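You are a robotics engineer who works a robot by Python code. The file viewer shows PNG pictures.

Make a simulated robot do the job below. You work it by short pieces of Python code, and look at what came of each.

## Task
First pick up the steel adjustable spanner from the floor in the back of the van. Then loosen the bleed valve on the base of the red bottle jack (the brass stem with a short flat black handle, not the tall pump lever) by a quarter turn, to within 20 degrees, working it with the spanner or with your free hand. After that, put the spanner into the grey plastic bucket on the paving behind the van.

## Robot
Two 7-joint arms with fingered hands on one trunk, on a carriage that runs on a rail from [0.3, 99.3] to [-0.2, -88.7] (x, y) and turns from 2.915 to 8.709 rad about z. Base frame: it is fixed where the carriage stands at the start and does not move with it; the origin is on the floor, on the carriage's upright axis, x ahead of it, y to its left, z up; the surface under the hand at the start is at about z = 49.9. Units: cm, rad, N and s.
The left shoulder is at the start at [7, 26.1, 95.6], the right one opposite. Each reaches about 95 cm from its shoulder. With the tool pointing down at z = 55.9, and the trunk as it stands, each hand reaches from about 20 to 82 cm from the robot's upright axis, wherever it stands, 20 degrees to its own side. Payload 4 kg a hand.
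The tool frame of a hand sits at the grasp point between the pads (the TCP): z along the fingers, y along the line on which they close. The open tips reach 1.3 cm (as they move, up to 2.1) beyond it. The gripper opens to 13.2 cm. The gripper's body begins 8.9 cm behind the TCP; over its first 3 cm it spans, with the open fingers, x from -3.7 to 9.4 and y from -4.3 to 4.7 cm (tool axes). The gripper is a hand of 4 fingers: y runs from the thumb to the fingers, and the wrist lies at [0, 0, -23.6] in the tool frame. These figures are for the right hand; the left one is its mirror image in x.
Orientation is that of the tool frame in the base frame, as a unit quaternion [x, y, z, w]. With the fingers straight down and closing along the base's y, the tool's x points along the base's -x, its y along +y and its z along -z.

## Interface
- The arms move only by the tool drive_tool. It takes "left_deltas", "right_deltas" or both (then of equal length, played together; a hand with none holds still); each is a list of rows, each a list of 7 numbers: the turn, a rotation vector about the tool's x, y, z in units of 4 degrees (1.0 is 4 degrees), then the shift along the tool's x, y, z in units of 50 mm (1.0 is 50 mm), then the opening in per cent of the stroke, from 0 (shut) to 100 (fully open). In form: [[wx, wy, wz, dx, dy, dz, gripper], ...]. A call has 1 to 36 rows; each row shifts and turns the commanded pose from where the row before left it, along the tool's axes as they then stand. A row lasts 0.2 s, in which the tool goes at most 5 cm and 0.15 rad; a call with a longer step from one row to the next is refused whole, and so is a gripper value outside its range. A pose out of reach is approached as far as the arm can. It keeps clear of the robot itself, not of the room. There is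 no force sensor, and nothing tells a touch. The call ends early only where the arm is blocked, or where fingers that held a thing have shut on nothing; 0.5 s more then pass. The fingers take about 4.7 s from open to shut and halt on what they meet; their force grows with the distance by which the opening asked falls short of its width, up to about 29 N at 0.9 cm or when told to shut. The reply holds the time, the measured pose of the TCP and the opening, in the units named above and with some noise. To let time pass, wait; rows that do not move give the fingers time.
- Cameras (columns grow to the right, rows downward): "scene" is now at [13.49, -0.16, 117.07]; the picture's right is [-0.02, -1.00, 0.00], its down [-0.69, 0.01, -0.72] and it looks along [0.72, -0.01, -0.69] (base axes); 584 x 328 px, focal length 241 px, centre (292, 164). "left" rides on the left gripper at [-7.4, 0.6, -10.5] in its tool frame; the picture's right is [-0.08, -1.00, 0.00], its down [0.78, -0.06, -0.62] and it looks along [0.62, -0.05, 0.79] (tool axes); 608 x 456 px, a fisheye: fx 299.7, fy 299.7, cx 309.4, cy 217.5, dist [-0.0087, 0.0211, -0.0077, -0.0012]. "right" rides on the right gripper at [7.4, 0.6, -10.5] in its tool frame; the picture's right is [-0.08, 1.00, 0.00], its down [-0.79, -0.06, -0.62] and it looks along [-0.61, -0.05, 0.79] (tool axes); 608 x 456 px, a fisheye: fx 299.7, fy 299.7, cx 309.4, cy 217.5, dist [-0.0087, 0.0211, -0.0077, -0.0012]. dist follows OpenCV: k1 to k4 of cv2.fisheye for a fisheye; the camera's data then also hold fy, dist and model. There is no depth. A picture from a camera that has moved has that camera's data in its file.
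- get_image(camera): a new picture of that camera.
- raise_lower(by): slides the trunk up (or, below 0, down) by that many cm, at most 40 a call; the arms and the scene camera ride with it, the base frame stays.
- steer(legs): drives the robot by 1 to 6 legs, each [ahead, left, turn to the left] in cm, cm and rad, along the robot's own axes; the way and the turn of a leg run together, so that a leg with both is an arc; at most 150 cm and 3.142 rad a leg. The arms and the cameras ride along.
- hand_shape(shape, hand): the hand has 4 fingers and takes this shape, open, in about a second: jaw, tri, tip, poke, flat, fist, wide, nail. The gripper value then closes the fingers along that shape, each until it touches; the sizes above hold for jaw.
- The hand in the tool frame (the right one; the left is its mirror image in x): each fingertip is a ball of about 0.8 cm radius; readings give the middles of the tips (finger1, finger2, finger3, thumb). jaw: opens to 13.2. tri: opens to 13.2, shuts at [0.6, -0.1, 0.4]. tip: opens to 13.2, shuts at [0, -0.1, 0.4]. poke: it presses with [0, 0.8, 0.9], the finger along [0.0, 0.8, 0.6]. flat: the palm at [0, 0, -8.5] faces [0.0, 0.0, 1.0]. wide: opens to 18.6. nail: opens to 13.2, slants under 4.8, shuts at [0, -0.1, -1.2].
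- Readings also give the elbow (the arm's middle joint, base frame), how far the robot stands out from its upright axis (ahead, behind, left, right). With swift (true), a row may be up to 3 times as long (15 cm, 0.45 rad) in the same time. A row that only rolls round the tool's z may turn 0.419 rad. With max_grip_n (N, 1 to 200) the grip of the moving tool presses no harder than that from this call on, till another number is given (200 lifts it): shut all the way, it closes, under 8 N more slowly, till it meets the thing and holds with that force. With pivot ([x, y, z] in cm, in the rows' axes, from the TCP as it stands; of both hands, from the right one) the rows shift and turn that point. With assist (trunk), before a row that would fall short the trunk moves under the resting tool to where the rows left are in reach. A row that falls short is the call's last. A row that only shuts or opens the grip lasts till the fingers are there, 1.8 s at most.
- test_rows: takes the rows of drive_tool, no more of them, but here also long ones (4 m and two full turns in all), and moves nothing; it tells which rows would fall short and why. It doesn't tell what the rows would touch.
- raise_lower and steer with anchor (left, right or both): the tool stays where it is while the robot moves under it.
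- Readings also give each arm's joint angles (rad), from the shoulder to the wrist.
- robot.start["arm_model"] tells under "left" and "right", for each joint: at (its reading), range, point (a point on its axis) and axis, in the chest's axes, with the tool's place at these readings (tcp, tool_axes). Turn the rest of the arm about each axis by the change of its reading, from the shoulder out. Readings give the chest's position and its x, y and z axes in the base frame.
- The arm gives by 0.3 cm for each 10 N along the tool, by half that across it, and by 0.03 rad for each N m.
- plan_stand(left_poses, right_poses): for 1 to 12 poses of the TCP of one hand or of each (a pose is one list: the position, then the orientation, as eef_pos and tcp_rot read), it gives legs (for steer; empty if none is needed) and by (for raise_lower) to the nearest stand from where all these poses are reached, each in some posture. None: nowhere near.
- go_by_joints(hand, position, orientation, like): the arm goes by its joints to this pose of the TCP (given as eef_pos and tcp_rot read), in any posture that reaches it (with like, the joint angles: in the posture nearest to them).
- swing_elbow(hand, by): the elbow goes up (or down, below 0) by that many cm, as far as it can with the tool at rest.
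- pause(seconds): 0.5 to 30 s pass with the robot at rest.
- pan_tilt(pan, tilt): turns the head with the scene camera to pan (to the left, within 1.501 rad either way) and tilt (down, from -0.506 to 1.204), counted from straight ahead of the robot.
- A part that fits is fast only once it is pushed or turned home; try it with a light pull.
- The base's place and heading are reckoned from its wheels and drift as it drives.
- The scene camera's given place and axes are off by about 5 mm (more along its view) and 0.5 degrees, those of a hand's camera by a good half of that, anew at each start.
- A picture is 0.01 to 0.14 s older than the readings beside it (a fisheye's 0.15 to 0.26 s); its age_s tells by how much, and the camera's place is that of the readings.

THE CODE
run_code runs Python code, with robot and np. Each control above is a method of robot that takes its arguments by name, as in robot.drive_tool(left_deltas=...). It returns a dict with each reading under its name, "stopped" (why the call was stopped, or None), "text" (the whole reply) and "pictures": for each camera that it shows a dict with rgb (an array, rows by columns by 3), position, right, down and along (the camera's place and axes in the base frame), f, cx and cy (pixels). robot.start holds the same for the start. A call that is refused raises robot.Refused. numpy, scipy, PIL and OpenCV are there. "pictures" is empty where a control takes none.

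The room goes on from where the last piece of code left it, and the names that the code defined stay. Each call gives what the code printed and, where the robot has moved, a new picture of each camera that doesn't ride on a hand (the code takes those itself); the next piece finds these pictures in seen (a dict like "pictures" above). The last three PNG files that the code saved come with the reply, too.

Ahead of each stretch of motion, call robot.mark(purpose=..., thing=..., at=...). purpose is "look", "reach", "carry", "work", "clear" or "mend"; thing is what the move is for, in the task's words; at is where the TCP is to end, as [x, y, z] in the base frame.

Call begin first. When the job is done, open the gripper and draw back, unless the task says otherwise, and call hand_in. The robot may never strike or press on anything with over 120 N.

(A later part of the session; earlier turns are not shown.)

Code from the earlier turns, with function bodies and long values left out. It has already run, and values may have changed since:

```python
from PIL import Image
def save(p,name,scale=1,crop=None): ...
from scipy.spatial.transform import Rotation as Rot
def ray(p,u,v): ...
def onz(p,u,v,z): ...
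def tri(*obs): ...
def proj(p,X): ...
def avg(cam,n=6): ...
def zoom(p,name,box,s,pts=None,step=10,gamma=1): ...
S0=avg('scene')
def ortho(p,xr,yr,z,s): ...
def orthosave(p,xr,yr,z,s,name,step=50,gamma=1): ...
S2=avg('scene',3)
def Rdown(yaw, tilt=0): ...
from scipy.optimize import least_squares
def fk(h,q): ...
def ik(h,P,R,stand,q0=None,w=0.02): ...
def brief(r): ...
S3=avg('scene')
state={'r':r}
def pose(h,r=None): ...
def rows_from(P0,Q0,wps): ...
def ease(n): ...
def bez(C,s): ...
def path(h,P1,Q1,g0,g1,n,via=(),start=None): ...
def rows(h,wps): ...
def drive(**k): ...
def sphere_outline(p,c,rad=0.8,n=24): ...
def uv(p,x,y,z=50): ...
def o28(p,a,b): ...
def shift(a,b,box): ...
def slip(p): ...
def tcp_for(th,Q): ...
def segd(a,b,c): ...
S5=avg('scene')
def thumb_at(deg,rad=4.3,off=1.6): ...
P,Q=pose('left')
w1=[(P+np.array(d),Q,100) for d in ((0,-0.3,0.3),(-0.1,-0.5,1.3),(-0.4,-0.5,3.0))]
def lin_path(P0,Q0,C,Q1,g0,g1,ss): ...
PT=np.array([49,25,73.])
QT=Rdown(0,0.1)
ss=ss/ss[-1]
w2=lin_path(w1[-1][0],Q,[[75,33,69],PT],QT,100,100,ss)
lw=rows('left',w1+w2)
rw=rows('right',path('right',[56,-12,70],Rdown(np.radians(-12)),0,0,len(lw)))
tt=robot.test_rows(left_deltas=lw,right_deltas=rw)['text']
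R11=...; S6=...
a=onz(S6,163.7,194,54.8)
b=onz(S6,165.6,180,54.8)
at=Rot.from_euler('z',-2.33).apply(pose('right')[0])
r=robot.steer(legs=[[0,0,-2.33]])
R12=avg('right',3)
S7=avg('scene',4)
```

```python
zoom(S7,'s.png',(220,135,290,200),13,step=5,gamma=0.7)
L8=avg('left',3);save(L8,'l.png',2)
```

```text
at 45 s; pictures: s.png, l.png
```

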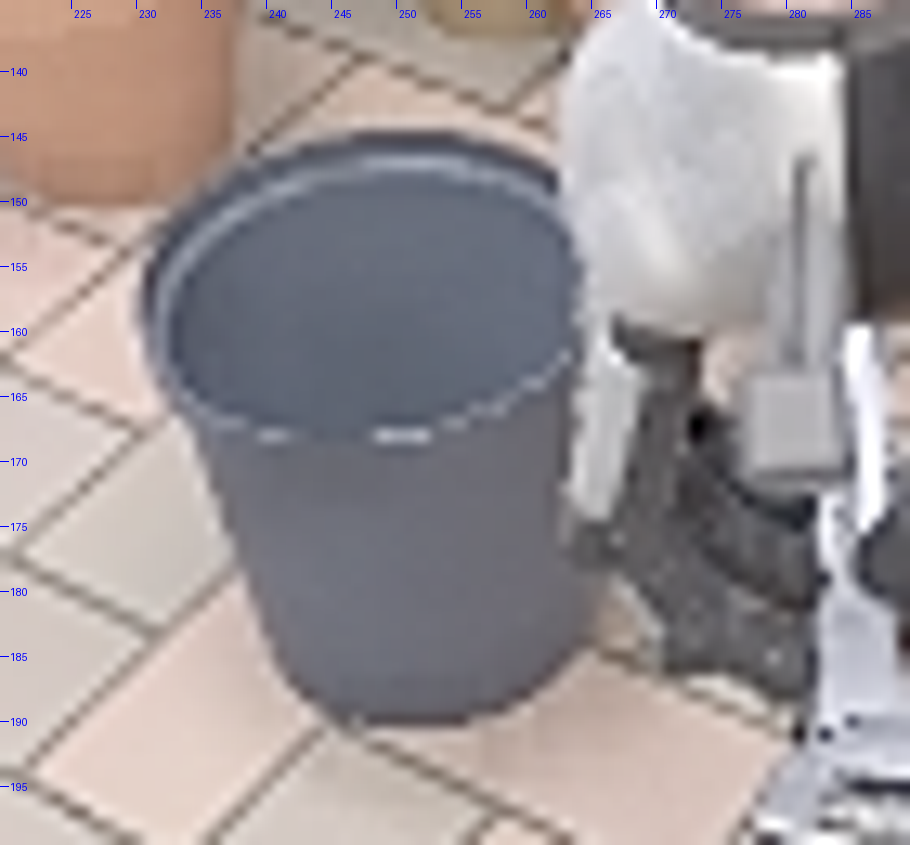

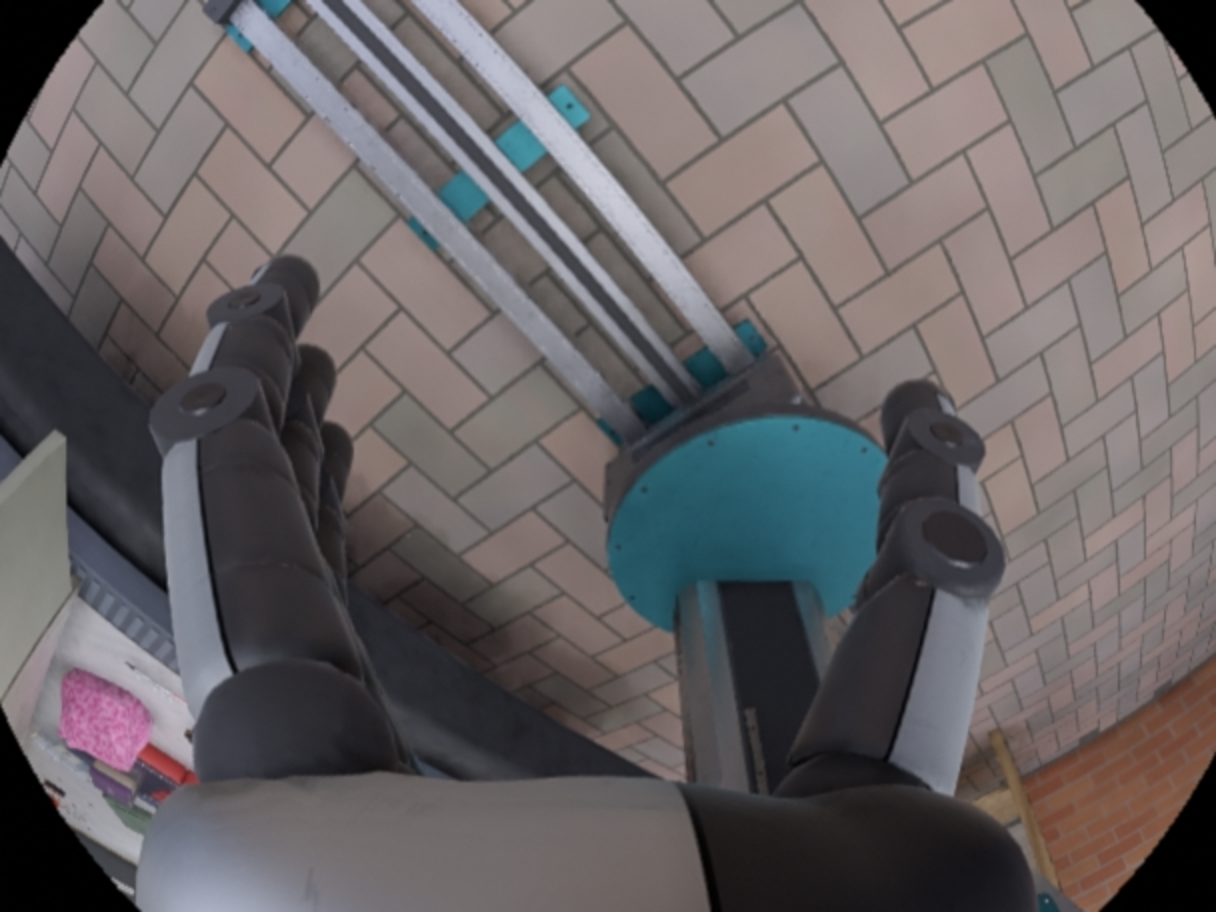

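```python
def fitb(p,rim,foot):
    def f(x):
        return [np.linalg.norm(onz(p,u,v,x[2])[:2]-x[:2])-x[3] for u,v in rim]+[np.linalg.norm(onz(p,u,v,0)[:2]-x[:2])-x[4] for u,v in foot]
    s=least_squares(f,[-92,-88,20,11,8]);return s.x,np.abs(s.fun).max()
print(fitb(S7,[(230.5,157.5),(233,151.5),(240,146.7),(250,144.7),(260,146.5),(232,163),(240,168),(250,168),(258,165.5),(263,161.7)],[(240.5,184),(243,188),(247,190),(252,190.5),(258,189.3),(263,185.7),(265,182)]))
print(fitb(S2,[(473.8,199),(477,192),(488,188),(500,190),(515,198),(525,208),(528.7,216),(523,223),(510,224),(497,219),(485,212),(478,205)],[(460,224),(474,240),(480,243),(487,244),(492,242.5)]))
for z in (48,50,52,54): print(z,onz(L8,32,216,z),onz(S0,583,290,z))
# big pot
print('pot',[tri((S7,310,118),(R12,277,343)),tri((S7,258,120),(R12,370,342))])
```

```text
(array([-88.89, -85.4 ,  22.15,  10.55,   8.06]), np.float64(0.26620419842744525))
(array([-90.57, -87.38,  21.63,  10.93,   8.71]), np.float64(0.7156474648596785))
48 [ 38.55 -74.62  48.  ] [ 35.46 -78.58  48.  ]
50 [ 35.36 -73.7   50.  ] [ 34.83 -76.31  50.  ]
52 [ 32.18 -72.78  52.  ] [ 34.19 -74.03  52.  ]
54 [ 28.99 -71.86  54.  ] [ 33.55 -71.76  54.  ]
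pot [(array([-149.26,  -76.21,   18.21]), [0.13, 0.13]), (array([-112.83,  -95.95,   29.86]), [0.46, 0.46])]
at 45 s; pictures: none, as the robot has not moved
```

```python
# spanner ends in the tool frame
P,Q=pose('right')
def tool_pt(p,u,v,zt):
    o,d=ray(p,u,v);o=Q.inv().apply(o-P);d=Q.inv().apply(d);return o+d*(zt-o[2])/d[2]
print('tail',tool_pt(R12,317,318,0.7),'head sides',tool_pt(R12,221,50,1.3),tool_pt(R12,364,32,1.3))
def ring(cx,cy,z,a,b,n=20,e=3.):
    t=np.linspace(0,2*np.pi,n,endpoint=False);return np.c_[cx+a*np.sign(np.cos(t))*abs(np.cos(t))**(2/e),cy+b*np.sign(np.sin(t))*abs(np.sin(t))**(2/e),np.full(n,z)]
HP=[ring(0.1,0.2,z,3.9,4.6) for z in np.arange(-8.6,-16,-0.5)]+[ring(0,0,z,3.6,3.6,e=2) for z in np.arange(-16,-20,-.5)]+[ring(0,0,z,5,5,e=2) for z in np.arange(-20,-28,-1.)]
for x in (-2.3,0,2.3):
    for s in np.linspace(0,1,8):
        for a,b in (((2.6,0.5),(5.7,-3.3)),((5.7,-3.3),(3.3,-9))):
            y,z=np.array(a)*(1-s)+np.array(b)*s;HP.append(ring(x,y,z,1.15,1.15,8,2))
            if x==0: HP.append(ring(x,-y,z,1.3,1.3,8,2))
HP.append(np.array([[x,y,z] for x in (5.4,9.4) for y in (-1.2,2.4) for z in (-8.9,-12.5)]));HP=np.vstack(HP)
SP=np.array([[-10.4,y,z] for y in (-.9,.9) for z in (.6,1.3)]+[[x,y,z] for x,y in ((9.6,-.5),(9.2,-1.6),(8.8,2.2),(7.5,3.2),(7,-2.8)) for z in (1,2.5)]+[[x,0,2] for x in range(0,9)])
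HB,R0b,R1b=22.,7.8,9.9
def clear(W):
    r_=np.hypot(W[:,0],W[:,1]);z=W[:,2];a=np.array([R0b,0]);b=np.array([R1b,HB]);X=np.c_[r_,z]
    t=np.clip((X-a)@(b-a)/((b-a)@(b-a)),0,1);d=np.linalg.norm(X-(a+t[:,None]*(b-a)),axis=1)
    out=(z<HB)&(r_>R0b+(R1b-R0b)*z/HB);return np.where(out,-d,d).min()
def Qplace(lean,th): return Rdown(np.radians(lean),-np.radians(th))
for th in (30,35,40,45,50,55,60,70):
    Qp=Qplace(0,th);H=Qp.apply(HP);Sx=Qp.apply(SP);best=None
    for z in np.arange(26,8,-0.25):
        c=[(min(clear(H+[h,0,z]),clear(Sx+[h,0,z])),h) for h in np.arange(-7,3,0.2)];m=max(c)
        if m[0]>=0.6: best=(z,round(m[1],1),round(z+Sx[:,2].min(),1),round(z+Qp.apply([2.4,0,1.4])[2],1))
    print(th,best)
for st in [(-80,-2.298,60.5),(-70,-2.298,55.5),(-80,-2.298,55.5)]:
    for lean in (-45,-30,-15):
        Qp=Qplace(lean,45)
        for z in (36,17):
            q0=np.array(state['r']['right_joint angles']);q0[6]=1.0
            q,e,p=ik('right',[-90.5,-85.5,z],Qp,st,q0);print(st,lean,z,q,round(e,2),p[3],round(np.linalg.norm(p[5]-p[1]),1))
```

```text
tail [-10.03  -0.08   0.7 ] head sides [ 6.57 -2.76  1.3 ] [6.76 2.7  1.3 ]
30 (np.float64(20.25), np.float64(-0.2), np.float64(13.9), np.float64(20.2))
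35 (np.float64(18.75), np.float64(0.0), np.float64(11.7), np.float64(19.0))
40 (np.float64(17.0), np.float64(-0.2), np.float64(9.3), np.float64(17.5))
45 (np.float64(17.75), np.float64(-0.8), np.float64(9.5), np.float64(18.5))
50 (np.float64(18.0), np.float64(-1.8), np.float64(9.2), np.float64(18.9))
55 (np.float64(18.0), np.float64(-4.0), np.float64(8.7), np.float64(19.2))
60 (np.float64(18.5), np.float64(-5.0), np.float64(8.8), np.float64(19.9))
70 (np.float64(20.75), np.float64(-6.6), np.float64(10.5), np.float64(22.5))
(-80, -2.298, 60.5) -45 36 [ 1.61  0.87 -1.76  1.   -2.24  1.61  0.21] 0.0 [-61.48 -69.94  60.85] 62.5
(-80, -2.298, 60.5) -45 17 [ 1.27  0.67 -1.76  0.62 -2.23  1.28  0.29] 0.0 [-59.26 -76.23  50.72] 67.5
(-80, -2.298, 60.5) -30 36 [ 1.61  1.   -1.73  1.22 -2.3   1.5   0.09] 0.0 [-61.42 -64.98  60.85] 58.5
(-80, -2.298, 60.5) -30 17 [ 1.3   0.82 -1.81  0.92 -2.31  1.18  0.27] 0.0 [-60.52 -70.97  52.4 ] 63.9
(-80, -2.298, 60.5) -15 36 [ 1.58  1.13 -1.68  1.38 -2.33  1.35 -0.08] 0.0 [-60.76 -60.31  60.36] 55.3
(-80, -2.298, 60.5) -15 17 [ 1.32  0.94 -1.84  1.11 -2.4   1.03  0.18] 0.0 [-60.87 -66.6   53.57] 61.0
(-70, -2.298, 55.5) -45 36 [ 1.65  0.57 -1.75  0.63 -2.2   1.63  0.09] 0.0 [-59.19 -70.73  57.63] 67.4
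(-70, -2.298, 55.5) -45 17 [ 1.28  0.33 -1.02  0.14 -2.86  1.31  0.04] 0.01 [-54.56 -77.76  46.7 ] 70.7
(-70, -2.298, 55.5) -30 36 [ 1.68  0.74 -1.75  0.95 -2.23  1.54  0.03] 0.0 [-60.81 -64.71  58.21] 63.2
(-70, -2.298, 55.5) -30 17 [ 1.37  0.6  -1.78  0.69 -2.26  1.26  0.16] 0.0 [-59.08 -69.22  48.47] 66.8
(-70, -2.298, 55.5) -15 36 [ 1.68  0.88 -1.72  1.17 -2.26  1.42 -0.11] 0.0 [-61.42 -59.55  57.99] 59.6
(-70, -2.298, 55.5) -15 17 [ 1.4   0.75 -1.81  0.95 -2.32  1.13  0.09] 0.0 [-60.58 -63.99  49.73] 63.4
(-80, -2.298, 55.5) -45 36 [ 1.69  0.89 -1.75  1.02 -2.24  1.68  0.16] 0.0 [-61.43 -69.29  58.03] 62.0
(-80, -2.298, 55.5) -45 17 [ 1.36  0.75 -1.77  0.78 -2.23  1.38  0.3 ] 0.0 [-60.45 -73.88  48.87] 65.7
(-80, -2.298, 55.5) -30 36 [ 1.69  1.02 -1.71  1.25 -2.29  1.57  0.02] 0.0 [-61.31 -64.33  57.63] 58.1
(-80, -2.298, 55.5) -30 17 [ 1.39  0.89 -1.8   1.04 -2.31  1.27  0.24] 0.0 [-61.13 -68.88  50.08] 62.0
(-80, -2.298, 55.5) -15 36 [ 1.65  1.15 -1.64  1.4  -2.31  1.43 -0.16] 0.0 [-60.61 -59.69  56.73] 54.9
(-80, -2.298, 55.5) -15 17 [ 1.39  1.01 -1.81  1.22 -2.39  1.12  0.12] 0.0 [-61.08 -64.4   50.82] 59.0
at 45 s; pictures: none, as the robot has not moved
```

```python
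hd=state['r']['robot x, y, heading'][2]
d=Rot.from_euler('z',-hd).apply([-0.2,-80,0]);print(d)
at=pose('right')[0]+[-0.2,-80,-35]
robot.mark(purpose='carry',thing='steel adjustable spanner to the grey plastic bucket',at=[round(float(v),1) for v in at])
r=robot.steer(legs=[[float(d[0]),float(d[1]),0]]);state['r']=r;brief(r)
S8=avg('scene',4);save(S8,'s.png',2.5)
L9=avg('left',2);save(L9,'l.png',1.5)
```

```text
[59.9  53.03  0.  ]
stopped None
  time 49.6
  left_eef_pos [-16.18, -132.9, 73.03]
  left_tcp_rot [0.917, 0.396, -0.044, 0.019]
  left_width 13.19
  left_shape jaw
  left_fingertips [[-2.33, 7.44, 0.47], [0.01, 7.47, 0.47], [2.29, 7.39, 0.54], [-0.03, -7.51, 0.3]]
  left_joint angles [1.477, 0.932, -1.445, 2.311, 1.47, -1.625, 2.925]
  left_elbow [18.26, -140.27, 93.53]
  right_eef_pos [-47.6, -112.35, 70.12]
  right_tcp_rot [0.956, 0.293, 0.001, -0.002]
  right_width 1.33
  right_shape jaw
  right_fingertips [[2.37, 1.28, 0.42], [-0.01, 0.93, 0.36], [-2.29, 1.07, 0.41], [0.06, -1.11, 0.08]]
  right_joint angles [1.419, 0.538, -1.389, 1.538, -1.705, 1.674, 2.791]
  right_elbow [-58.5, -81.33, 90.74]
  trunk travel left (down, up) [-43.2, 50.8]
  robot x, y, heading [-0.03, -80.52, -2.305]
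  stands out [66.0, 156.8, 61.0, 143.7]
  chest position [-0.22, -80.21, 95.43]
  head pan, tilt [-0.302, 0.759]
at 50 s; pictures: scene, s.png, l.png
```

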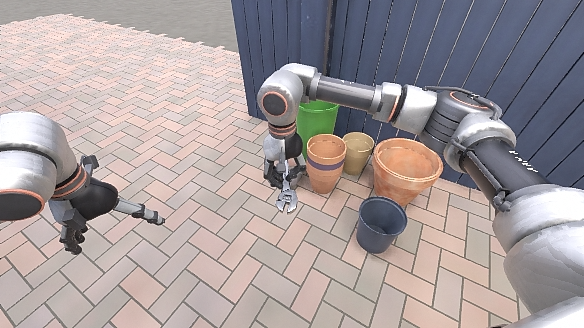

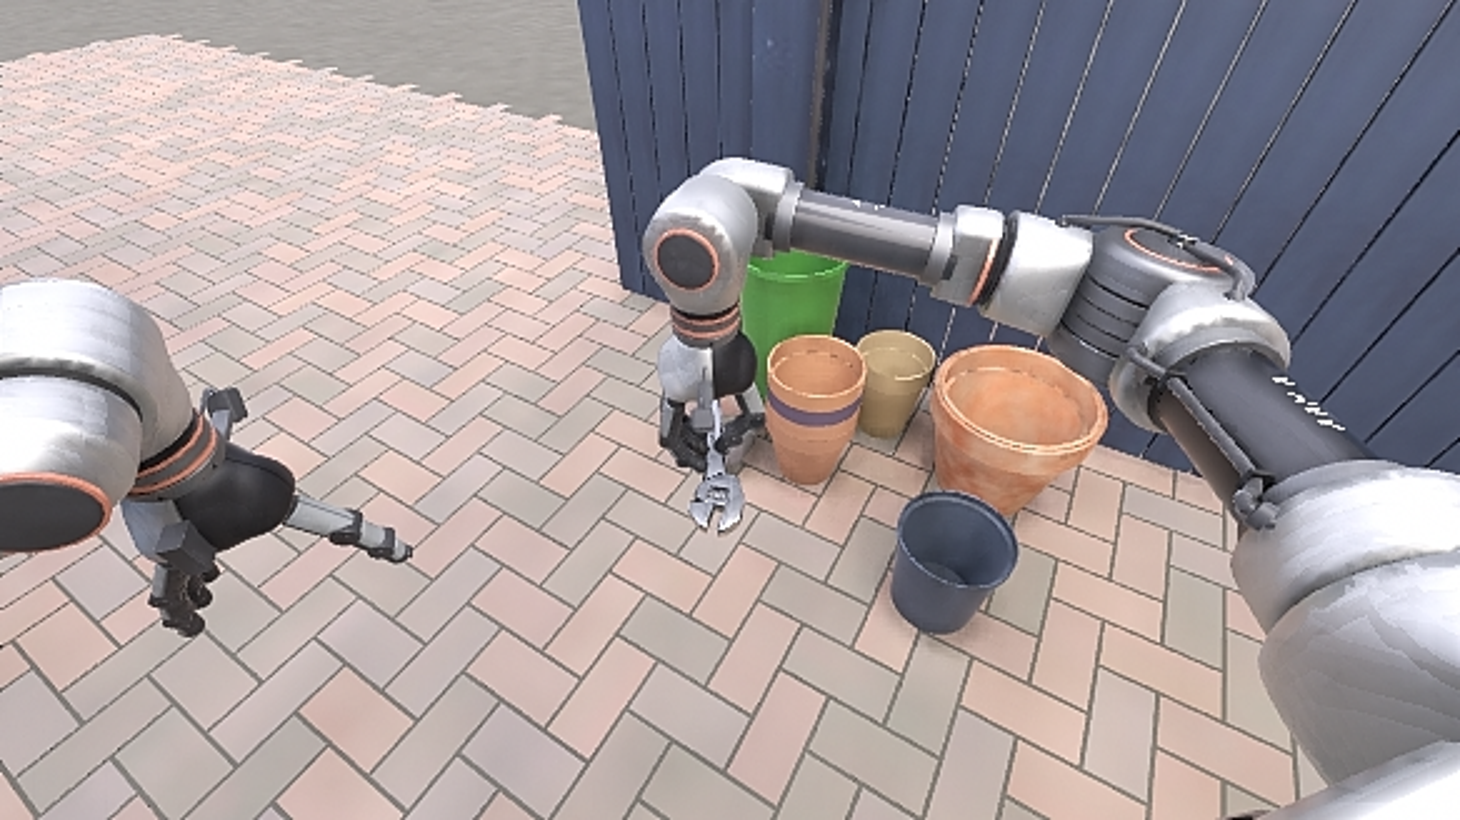

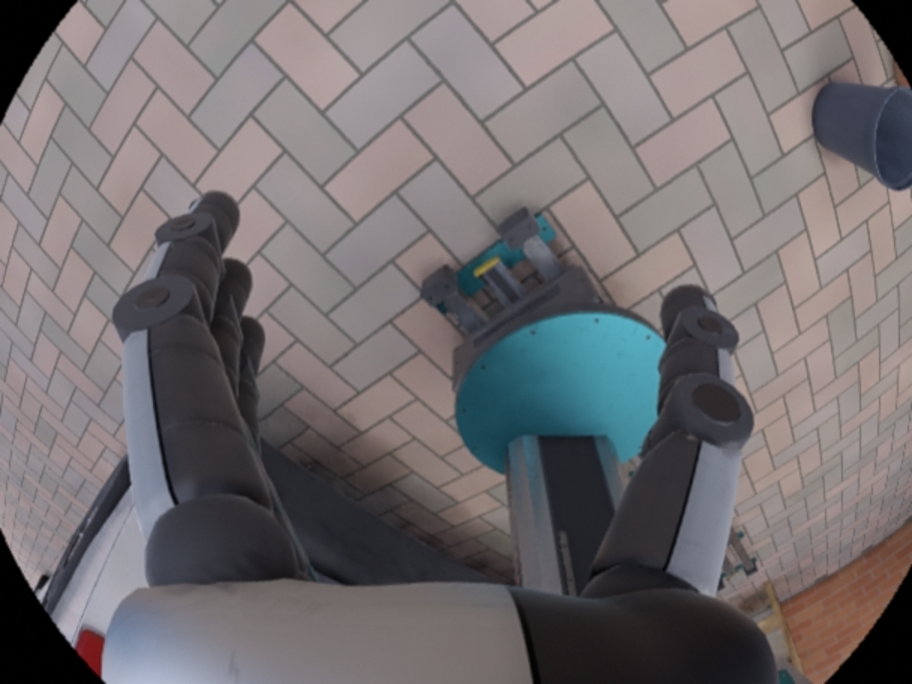

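```python
r=robot.raise_lower(by=-35);state['r']=r;brief(r)
S9=avg('scene',5);zoom(S9,'s.png',(350,140,460,230),9,step=5,gamma=0.7)
zoom(S8,'s2.png',(345,185,420,260),12,step=5,gamma=0.7)
R13=avg('right',3);save(R13,'r.png',2)
```

```text
stopped None
  time 54.9
  left_eef_pos [-16.13, -132.83, 38.01]
  left_tcp_rot [0.917, 0.396, -0.043, 0.018]
  left_width 13.19
  left_shape jaw
  left_fingertips [[-2.33, 7.44, 0.47], [0.01, 7.47, 0.47], [2.29, 7.39, 0.54], [-0.03, -7.51, 0.3]]
  left_joint angles [1.473, 0.93, -1.445, 2.311, 1.468, -1.625, 2.925]
  left_elbow [18.48, -140.12, 58.78]
  right_eef_pos [-47.56, -112.41, 35.29]
  right_tcp_rot [0.956, 0.293, 0.001, -0.003]
  right_width 1.33
  right_shape jaw
  right_fingertips [[2.37, 1.28, 0.42], [-0.01, 0.93, 0.36], [-2.29, 1.07, 0.41], [0.06, -1.11, 0.08]]
  right_joint angles [1.417, 0.538, -1.388, 1.538, -1.707, 1.676, 2.789]
  right_elbow [-58.74, -81.36, 55.91]
  trunk travel left (down, up) [-8.2, 85.8]
  robot x, y, heading [-0.03, -80.56, -2.305]
  stands out [66.0, 156.8, 61.1, 143.7]
  chest position [-0.23, -80.38, 60.56]
  head pan, tilt [-0.302, 0.759]
at 55 s; pictures: scene, s.png, s2.png, r.png
```

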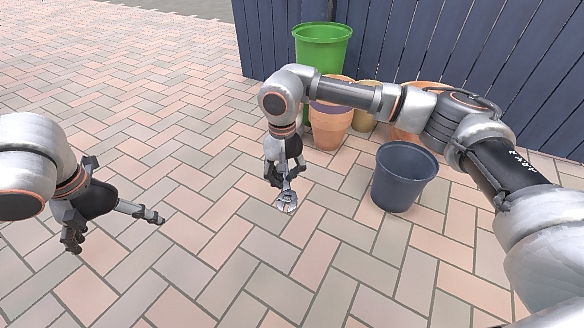

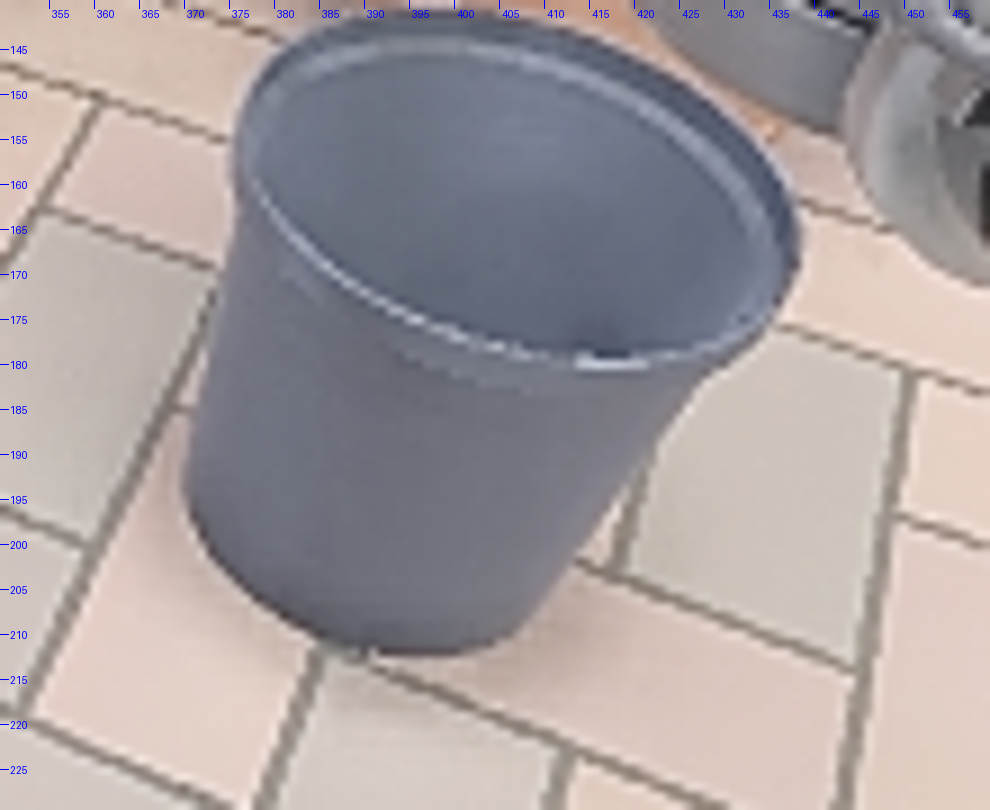

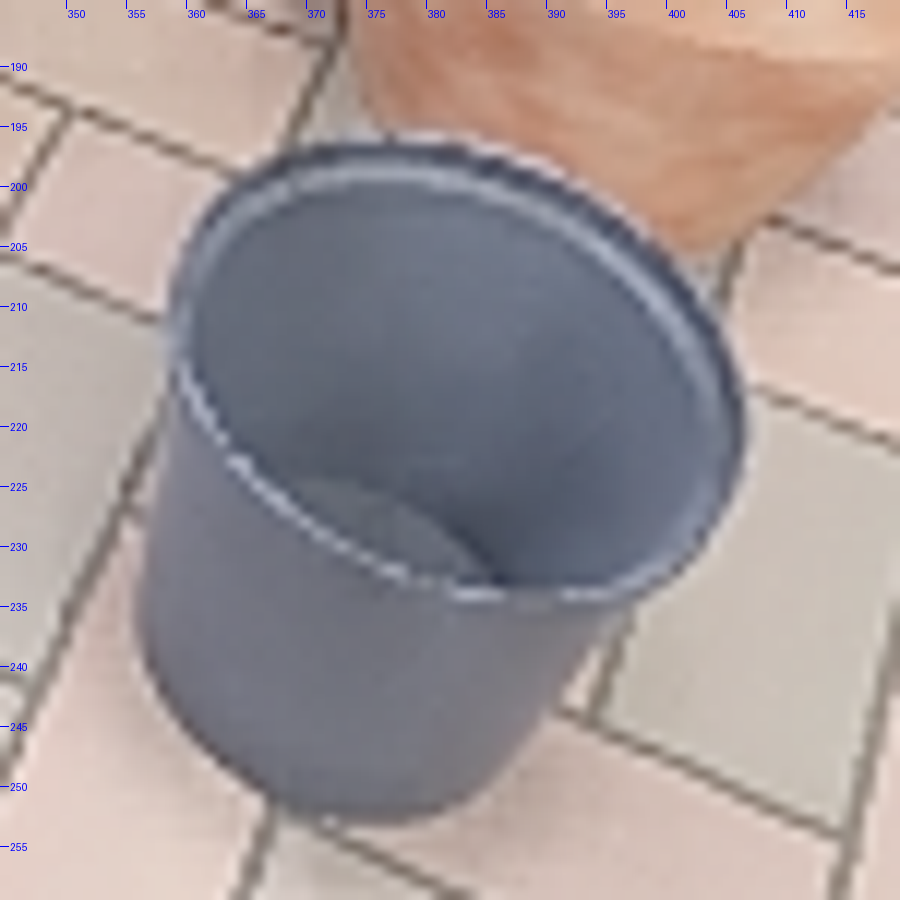

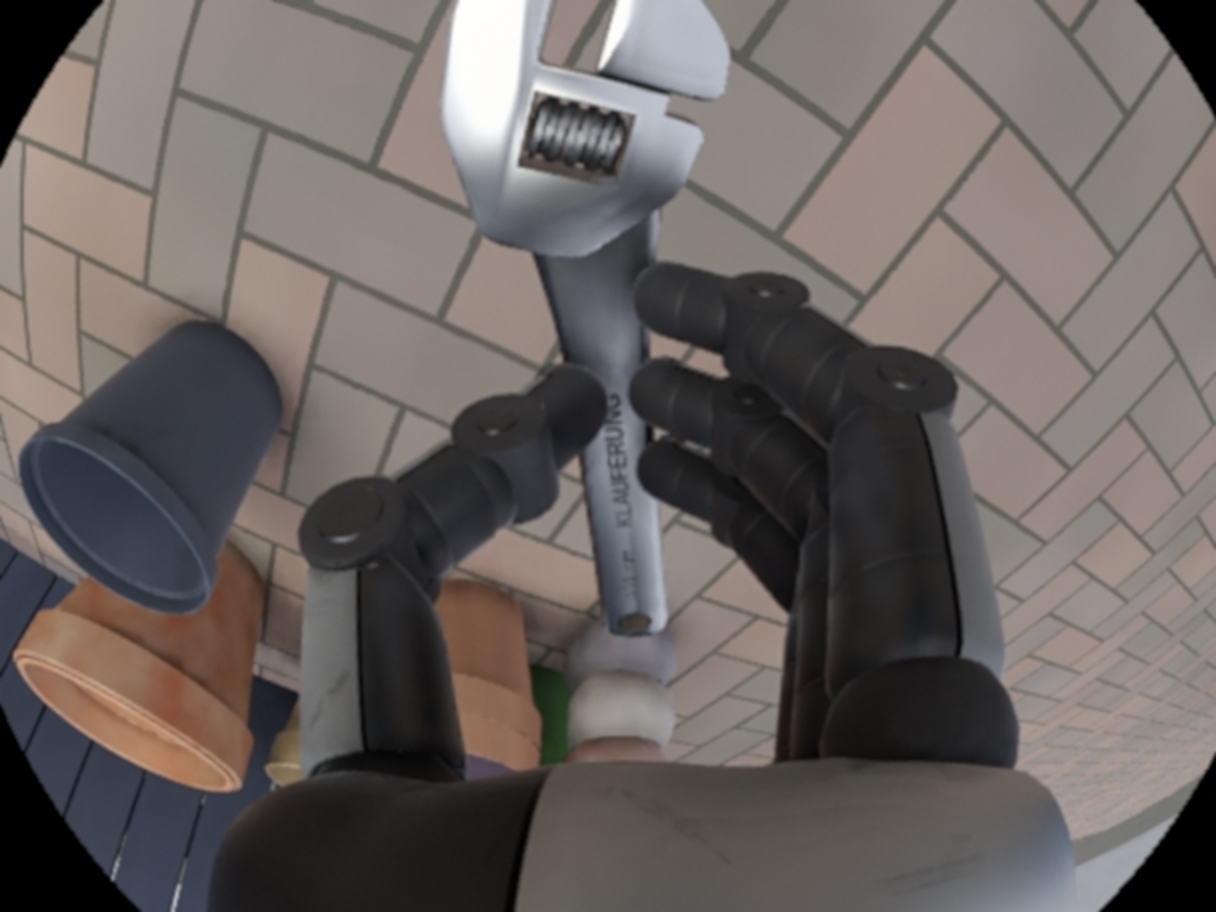

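```python
rim9=[(375.3,156),(378,148),(385,142.5),(410,141.8),(420,146),(430,153),(436,160),(438.4,167),(435.5,174.5),(428,179),(417,180.2),(400,177.5),(390,173),(381,166)]
foot9=[(369.8,193),(372,200),(378,206.3),(385,210.3),(395,212.4),(401,212),(406,210.3)]
rim8=[(358.5,212),(360.5,204),(365,199),(371,196.3),(378,195.7),(390,198.8),(399,205.3),(405,214),(406.7,221),(404,229),(397,234.3),(385,234.5),(372,230),(364,223.3)]
foot8=[(355.5,235),(357.5,242),(362,247.7),(368,251.8),(375,253.4),(381,252.6),(385,250)]
print(fitb(S9,rim9,foot9));print(fitb(S8,rim8,foot8))
def circ(c,r_,z,n=36): 
    t=np.linspace(0,2*np.pi,n,endpoint=False);return np.c_[c[0]+r_*np.cos(t),c[1]+r_*np.sin(t),np.full(n,z)]
b=fitb(S9,rim9,foot9)[0]
zoom(R13,'r.png',(0,150,160,320),6,pts=np.vstack([circ(b,b[3],b[2]),circ(b,b[4],0)]),gamma=0.7)
```

```text
(array([-89.6 , -85.41,  21.78,  10.97,   8.57]), np.float64(0.340309507116455))
(array([-89.35, -85.14,  21.82,  10.89,   8.49]), np.float64(0.24210687569850897))
at 55 s; pictures: r.png
```

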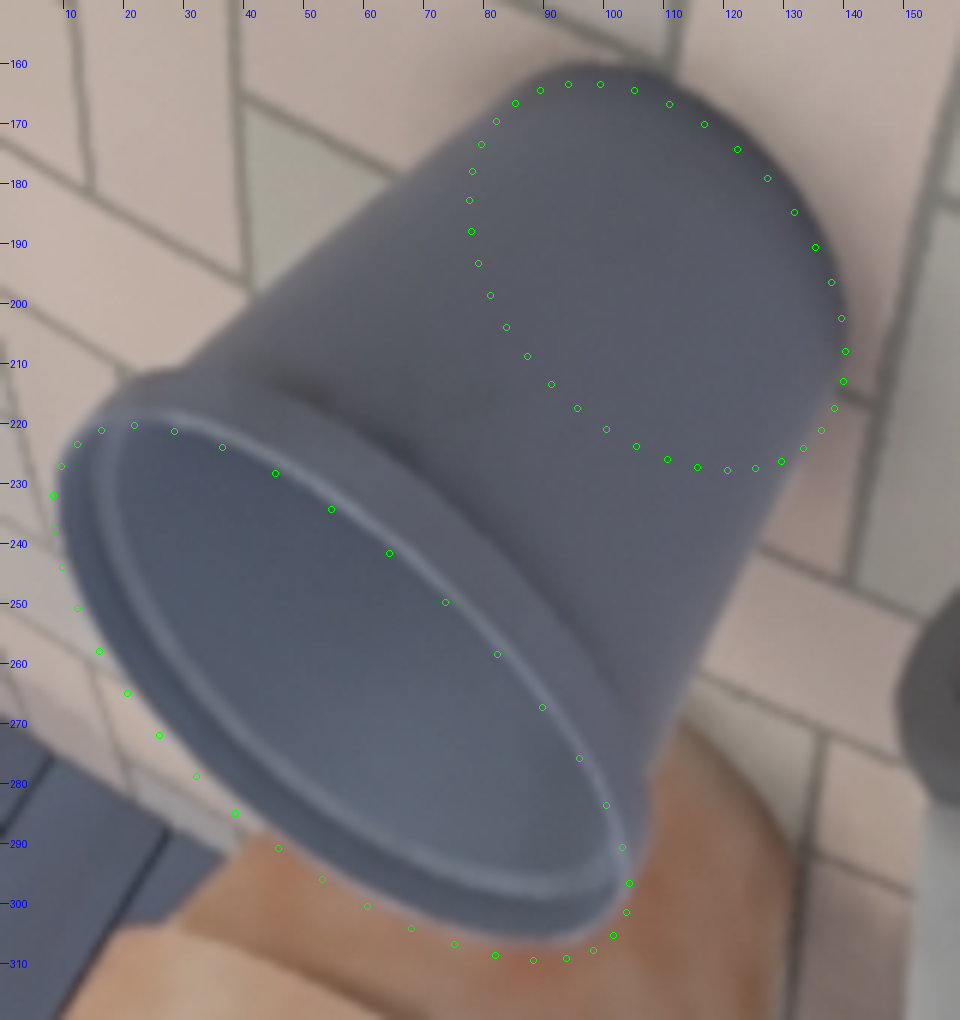

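```python
P,Q=pose('right');tl=Q.apply([-1,0,0]);y0=np.degrees(np.arctan2(tl[1],tl[0]));print(y0)
PB=np.array([-89.6,-85.0,33.])
wp=[(bez([P,[-72,-97,38],PB],s),Qplace(y0+(-30-y0)*s,43*s),0) for s in ease(23)]
rw=rows('right',wp);print(np.radians(4*np.linalg.norm(np.array(rw)[:,:3],axis=1)).max())
down=rows_from(wp[-1][0],wp[-1][1],[(PB-[0,0,16],wp[-1][1],0)])
tt=robot.test_rows(right_deltas=rw+down)['text'];print(tt)
if tt.startswith('every row'):
    robot.mark(purpose='carry',thing='steel adjustable spanner into the grey plastic bucket',at=[-89.6,-85.0,17.0])
    r=drive(right_deltas=rw);brief(r)
    R14=avg('right',4);zoom(R14,'r.png',(0,0,608,456),2,pts=np.vstack([circ((-89.3,-85.2),10.8,21.8),circ((-89.3,-85.2),8.2,0.5)]),step=50,gamma=0.7)
```

```text
-145.92147145014636
0.12424885389039886
every row is in reach
right fingertips at the last pose, as now bent (base frame): [[-90.7, -83.0, 18.1], [-89.4, -84.1, 16.6], [-87.9, -84.9, 15.0], [-90.3, -86.0, 16.8]]
stopped None
  time 60.0
  left_eef_pos [-16.12, -132.84, 37.96]
  left_tcp_rot [0.917, 0.396, -0.043, 0.018]
  left_width 13.19
  left_shape jaw
  left_fingertips [[-2.33, 7.44, 0.47], [0.01, 7.47, 0.47], [2.29, 7.39, 0.54], [-0.03, -7.51, 0.3]]
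  left_joint angles [1.475, 0.93, -1.443, 2.313, 1.468, -1.625, 2.925]
  left_elbow [18.57, -140.15, 58.46]
  right_eef_pos [-89.66, -85.12, 32.87]
  right_tcp_rot [0.24, 0.899, 0.095, -0.355]
  right_width 1.33
  right_shape jaw
  right_fingertips [[2.37, 1.28, 0.42], [-0.01, 0.93, 0.36], [-2.29, 1.07, 0.41], [0.06, -1.11, 0.08]]
  right_joint angles [1.623, 0.991, -1.841, 1.229, -2.227, 1.426, 0.145]
  right_elbow [-61.57, -65.22, 60.79]
  right joints allow a turn about the tool's z of [2.967, -3.142]
  trunk travel left (down, up) [-8.2, 85.8]
  robot x, y, heading [-0.03, -80.57, -2.305]
  stands out [69.3, 156.8, 61.1, 143.7]
  chest position [-0.28, -80.26, 60.51]
  head pan, tilt [-0.3, 0.759]
at 60 s; pictures: scene, r.png
```

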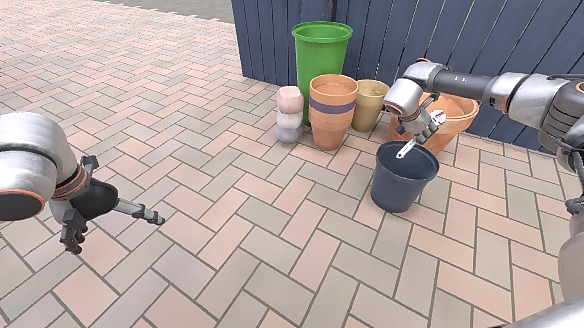

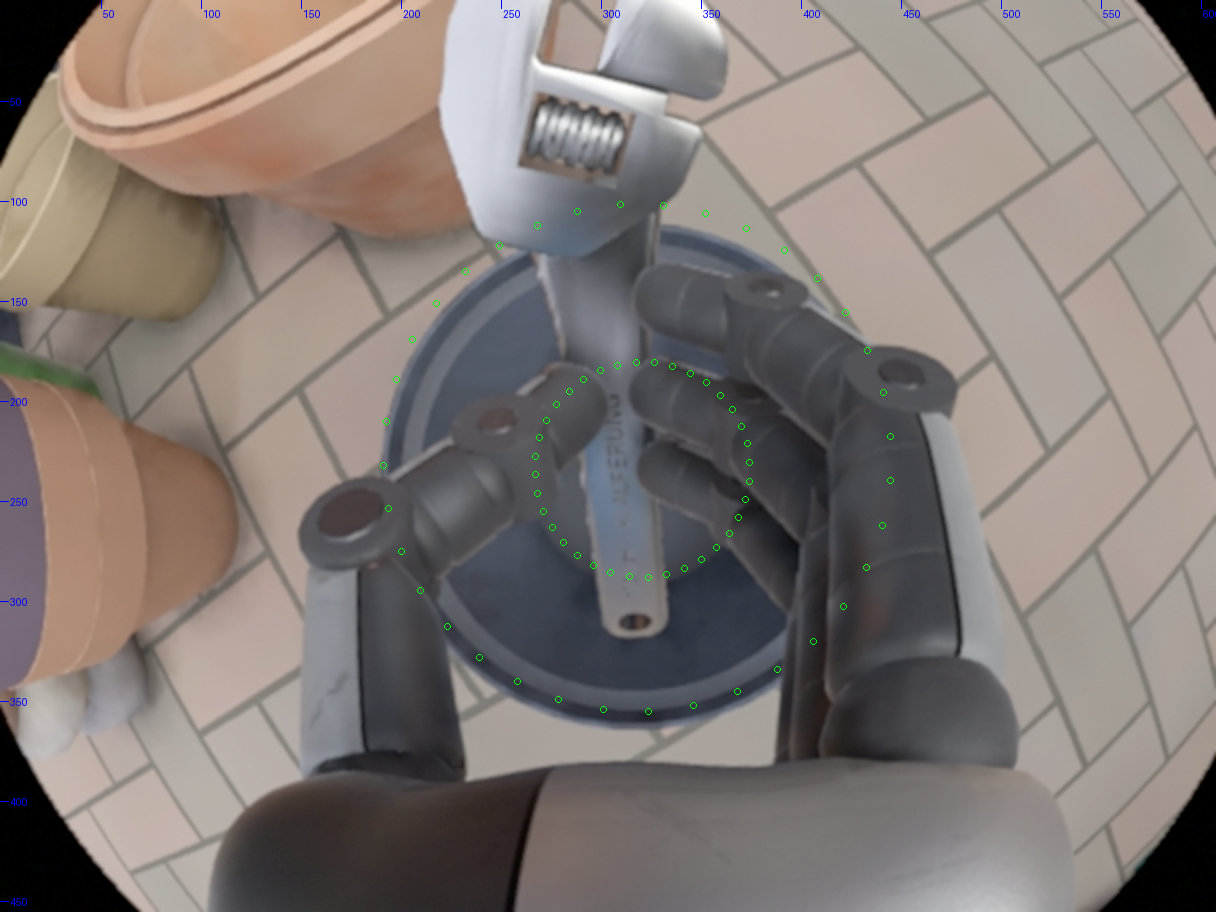

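```python
rim14=[(192,228),(200,190),(222,154),(262,124),(335,112),(365,121),(385,132),(235,332),(270,356),(315,364.5),(360,357),(386,342)]
rim13=[(9,232),(14,221),(23,217.5),(45,226),(65,240),(83,258),(97,277),(104,295),(98,304.5),(85,306.5),(60,298),(40,284),(22,264),(12,246)]
def f(x): return [np.linalg.norm(onz(p,u,v,x[2])[:2]-x[:2])-x[3] for p,l in ((R14,rim14),(R14,rim14),(R13,rim13)) for u,v in l]
s=least_squares(f,[-89,-85,22,11]);print(s.x,np.abs(s.fun).max(),np.abs(s.fun[:12]).max());BC=s.x
print('inner ledge r',[np.linalg.norm(onz(R14,u,v,BC[2]-1.8)[:2]-BC[:2]).round(2) for u,v in ((315,345),(207,220),(262,142))])
print('inner rim r',[np.linalg.norm(onz(R14,u,v,BC[2])[:2]-BC[:2]).round(2) for u,v in ((315,360),)])
S10=avg('scene',4);P,Q=pose('right')
zoom(S10,'s.png',(365,55,475,190),7,pts=Q.apply(SP[:14])+P,gamma=0.8)
L10=avg('left',3);save(L10,'l.png',1.5)
HB,R0b,R1b=BC[2],8.0,9.9
for th in (38,40,43,46,50,55):
    Qp=Qplace(0,th);H=Qp.apply(HP);Sx=Qp.apply(SP);best=None
    for z in np.arange(26,8,-0.25):
        c=[(min(clear(H+[h,0,z]),clear(Sx+[h,0,z])),h) for h in np.arange(-7,3,0.2)];m=max(c)
        if m[0]>=0.6: best=(z,round(m[1],1),round(z+Sx[:,2].min(),1),round(z+Qp.apply([2.4,0,1.4])[2],1))
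    print(th,best)
```

```text
[-88.59 -85.7   21.89  10.66] 0.249096982970741 0.14998638116455432
inner ledge r [np.float64(9.58), np.float64(10.09), np.float64(9.95)]
inner rim r [np.float64(10.31)]
38 (np.float64(16.75), np.float64(0.0), np.float64(9.3), np.float64(17.1))
40 (np.float64(17.0), np.float64(-0.2), np.float64(9.3), np.float64(17.5))
43 (np.float64(17.5), np.float64(-0.4), np.float64(9.5), np.float64(18.1))
46 (np.float64(17.75), np.float64(-1.0), np.float64(9.4), np.float64(18.5))
50 (np.float64(18.0), np.float64(-1.8), np.float64(9.2), np.float64(18.9))
55 (np.float64(18.0), np.float64(-4.0), np.float64(8.7), np.float64(19.2))
at 60 s; pictures: s.png, l.png
```

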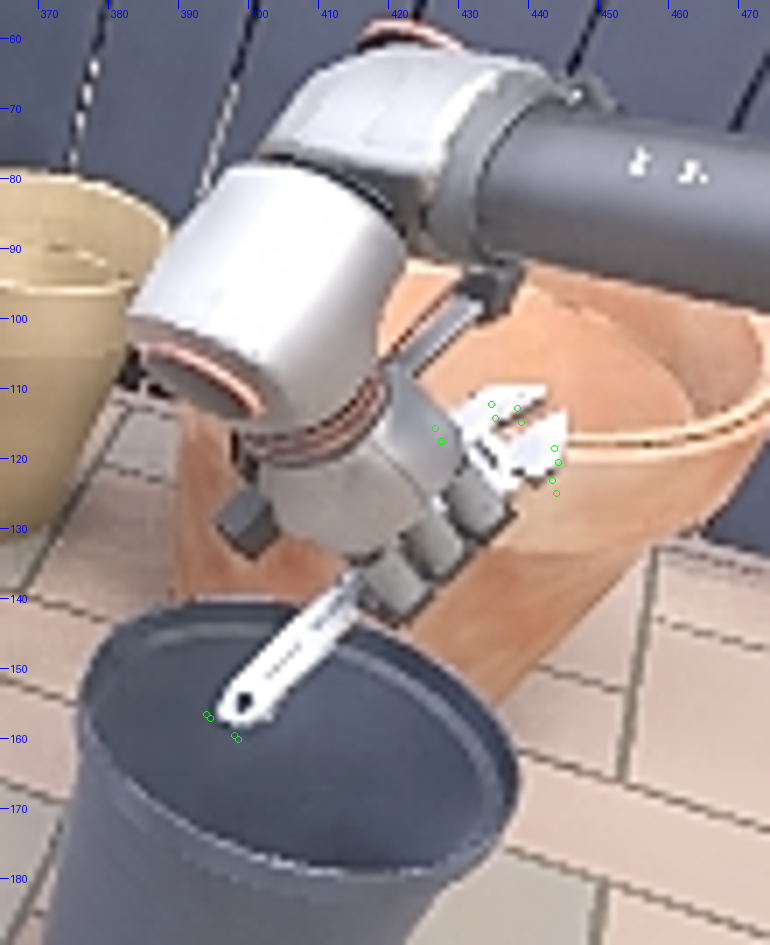

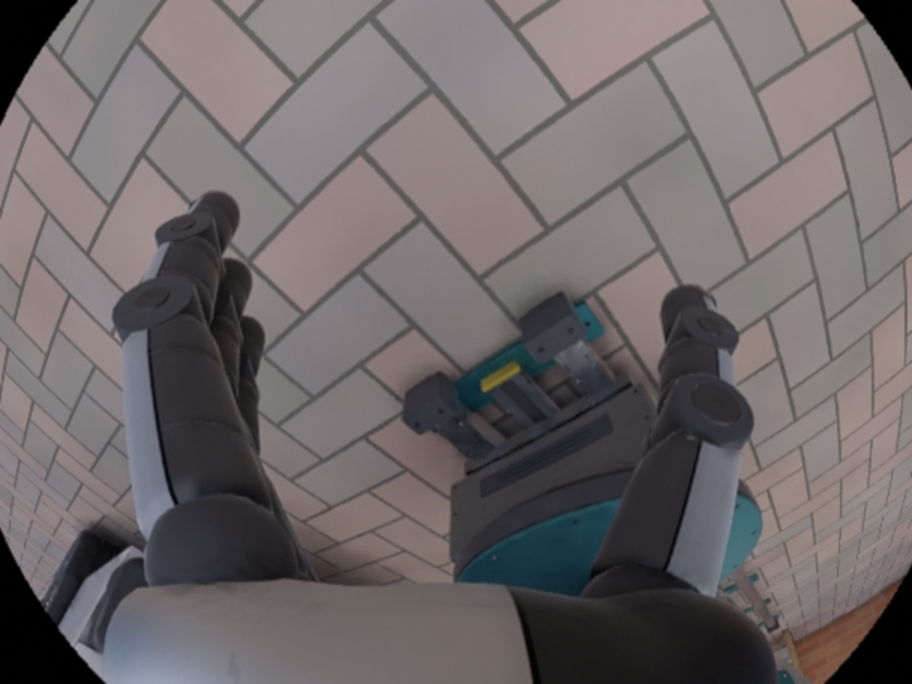

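```python
def in_tool(p,P,Q,mirror):
    M=np.diag([-1,1,1.]) if mirror else np.eye(3)
    q=dict(p);q['position']=M@Q.inv().apply(p['position']-np.array(P))
    for k in ('right','down','along'): q[k]=M@Q.inv().apply(p[k])
    return q
T0=in_tool(S0,[53.4,40.37,89.82],Rot.from_quat([0,1,0,0.001]),True)
T3=in_tool(S3,[53.46,40.51,89.62],Rot.from_quat([-0.002,1,-0.002,-0.001]),True)
T5=in_tool(S5,[68.72,30.73,61.12],Rot.from_quat([0.001,0.991,0.002,0.134]),True)
T6=in_tool(S6,[49.05,24.9,72.96],Rot.from_quat([-0.004,0.999,0,0.048]),True)
T10=in_tool(S10,*pose('right'),False)
bx=tri((T0,11,78),(T5,223,155),(T6,74,220),(T10,399.5,129.5));print(bx)
c=bx[0];BOX=np.array([c+[a,b,d] for a in (-1,1) for b in (-1,1) for d in (-1,1)])
ims=[]
for T,box in ((T0,(0,30,90,150)),(T3,(80,10,170,130)),(T6,(35,150,125,270)),(T10,(370,60,460,180))):
    zoom(T,'t.png',box,5,pts=BOX,gamma=0.7);ims.append(np.array(Image.open('t.png')))
import os;os.remove('t.png')
Image.fromarray(np.hstack(ims)).save('a.png')
```

```text
(array([ -4.41,   0.09, -11.92]), [0.2, 0.09, 0.22, 0.33])
at 60 s; pictures: a.png
```

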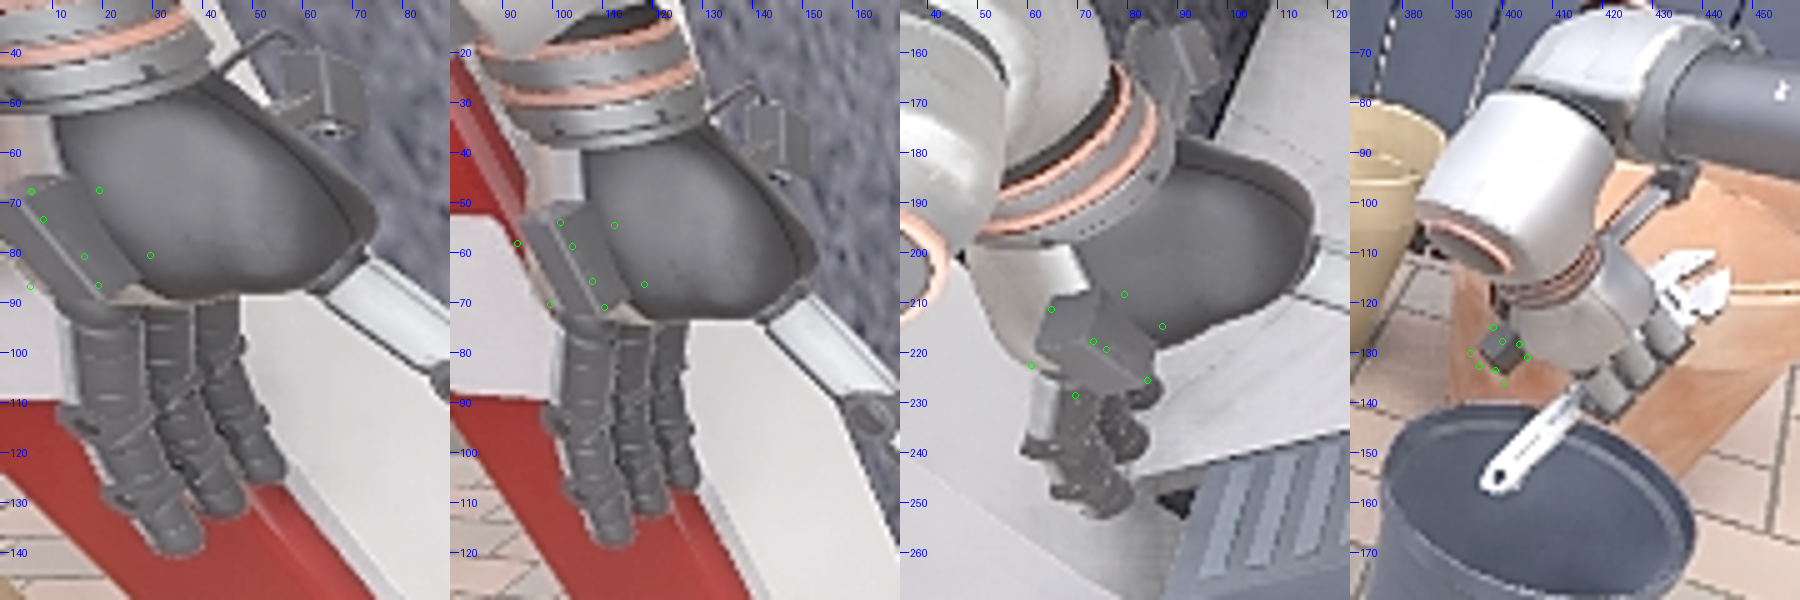

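```python
HP2=np.vstack([HP,BOX]);SP2=SP.copy();SP2[4:14,0]+=0.4
HB,R0b,R1b=BC[2],8.0,10.0
for th in (38,40,43,46,50,55):
    Qp=Qplace(0,th);H=Qp.apply(HP2);Sx=Qp.apply(SP2);best=None
    for z in np.arange(26,8,-0.25):
        c=[(min(clear(H+[h,0,z]),clear(Sx+[h,0,z])),h) for h in np.arange(-7,3,0.1)];m=max(c)
        if m[0]>=0.6: best=(z,round(m[1],1),round(z+Sx[:,2].min(),1),round(z+Qp.apply([2.4,0,1.4])[2],1))
    print(th,best)
Qp=Qplace(0,43);H=Qp.apply(HP2);Sx=Qp.apply(SP2)
for z in (32,29,26,23,20,18.5,18,17.5): print(z,round(clear(H+[-0.1,0,z]),2),round(clear(Sx+[-0.1,0,z]),2))
```

```text
38 (np.float64(16.75), np.float64(0.2), np.float64(9.3), np.float64(17.1))
40 (np.float64(17.25), np.float64(0.1), np.float64(9.6), np.float64(17.7))
43 (np.float64(17.75), np.float64(-0.4), np.float64(9.7), np.float64(18.4))
46 (np.float64(18.25), np.float64(-0.7), np.float64(9.9), np.float64(19.0))
50 (np.float64(18.5), np.float64(-3.6), np.float64(9.7), np.float64(19.4))
55 (np.float64(18.5), np.float64(-4.4), np.float64(9.2), np.float64(19.7))
32 9.75 3.84
29 7.3 2.8
26 4.83 2.52
23 2.54 2.25
20 1.78 1.98
18.5 1.15 1.59
18 0.85 1.31
17.5 -1.36 1.05
at 60 s; pictures: none, as the robot has not moved
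```

```python
ul=np.array([np.cos(np.radians(-30)),np.sin(np.radians(-30)),0])
PD=np.r_[BC[:2],17.3]+0.1*ul;QD=Qplace(-30,40)
robot.mark(purpose='carry',thing='steel adjustable spanner into the grey plastic bucket',at=[round(float(v),1) for v in PD])
r=drive(right_deltas=rows('right',path('right',PD,QD,0,0,12,via=[PD+[0,0,10]])))
print(r['stopped'],r['right_eef_pos'],PD,r['right_width'],r['right_fingertips'])
R15=avg('right',3);zoom(R15,'r.png',(0,0,608,456),2,pts=np.vstack([circ(BC,BC[3],BC[2]),circ(BC,8.2,0.5)]),step=50,gamma=0.7)
S11=avg('scene',4);zoom(S11,'s.png',(355,95,465,220),7,gamma=0.8)
print(shift(S9,S11,(368,188,415,215)))
```

```text
None [-88.51, -85.84, 17.16] [-88.5  -85.75  17.3 ] 1.34 [[2.37, 1.28, 0.42], [-0.01, 0.93, 0.36], [-2.29, 1.07, 0.41], [0.06, -1.11, 0.08]]
(0.25, 0.0, 0.99)
at 63 s; pictures: scene, r.png, s.png
```

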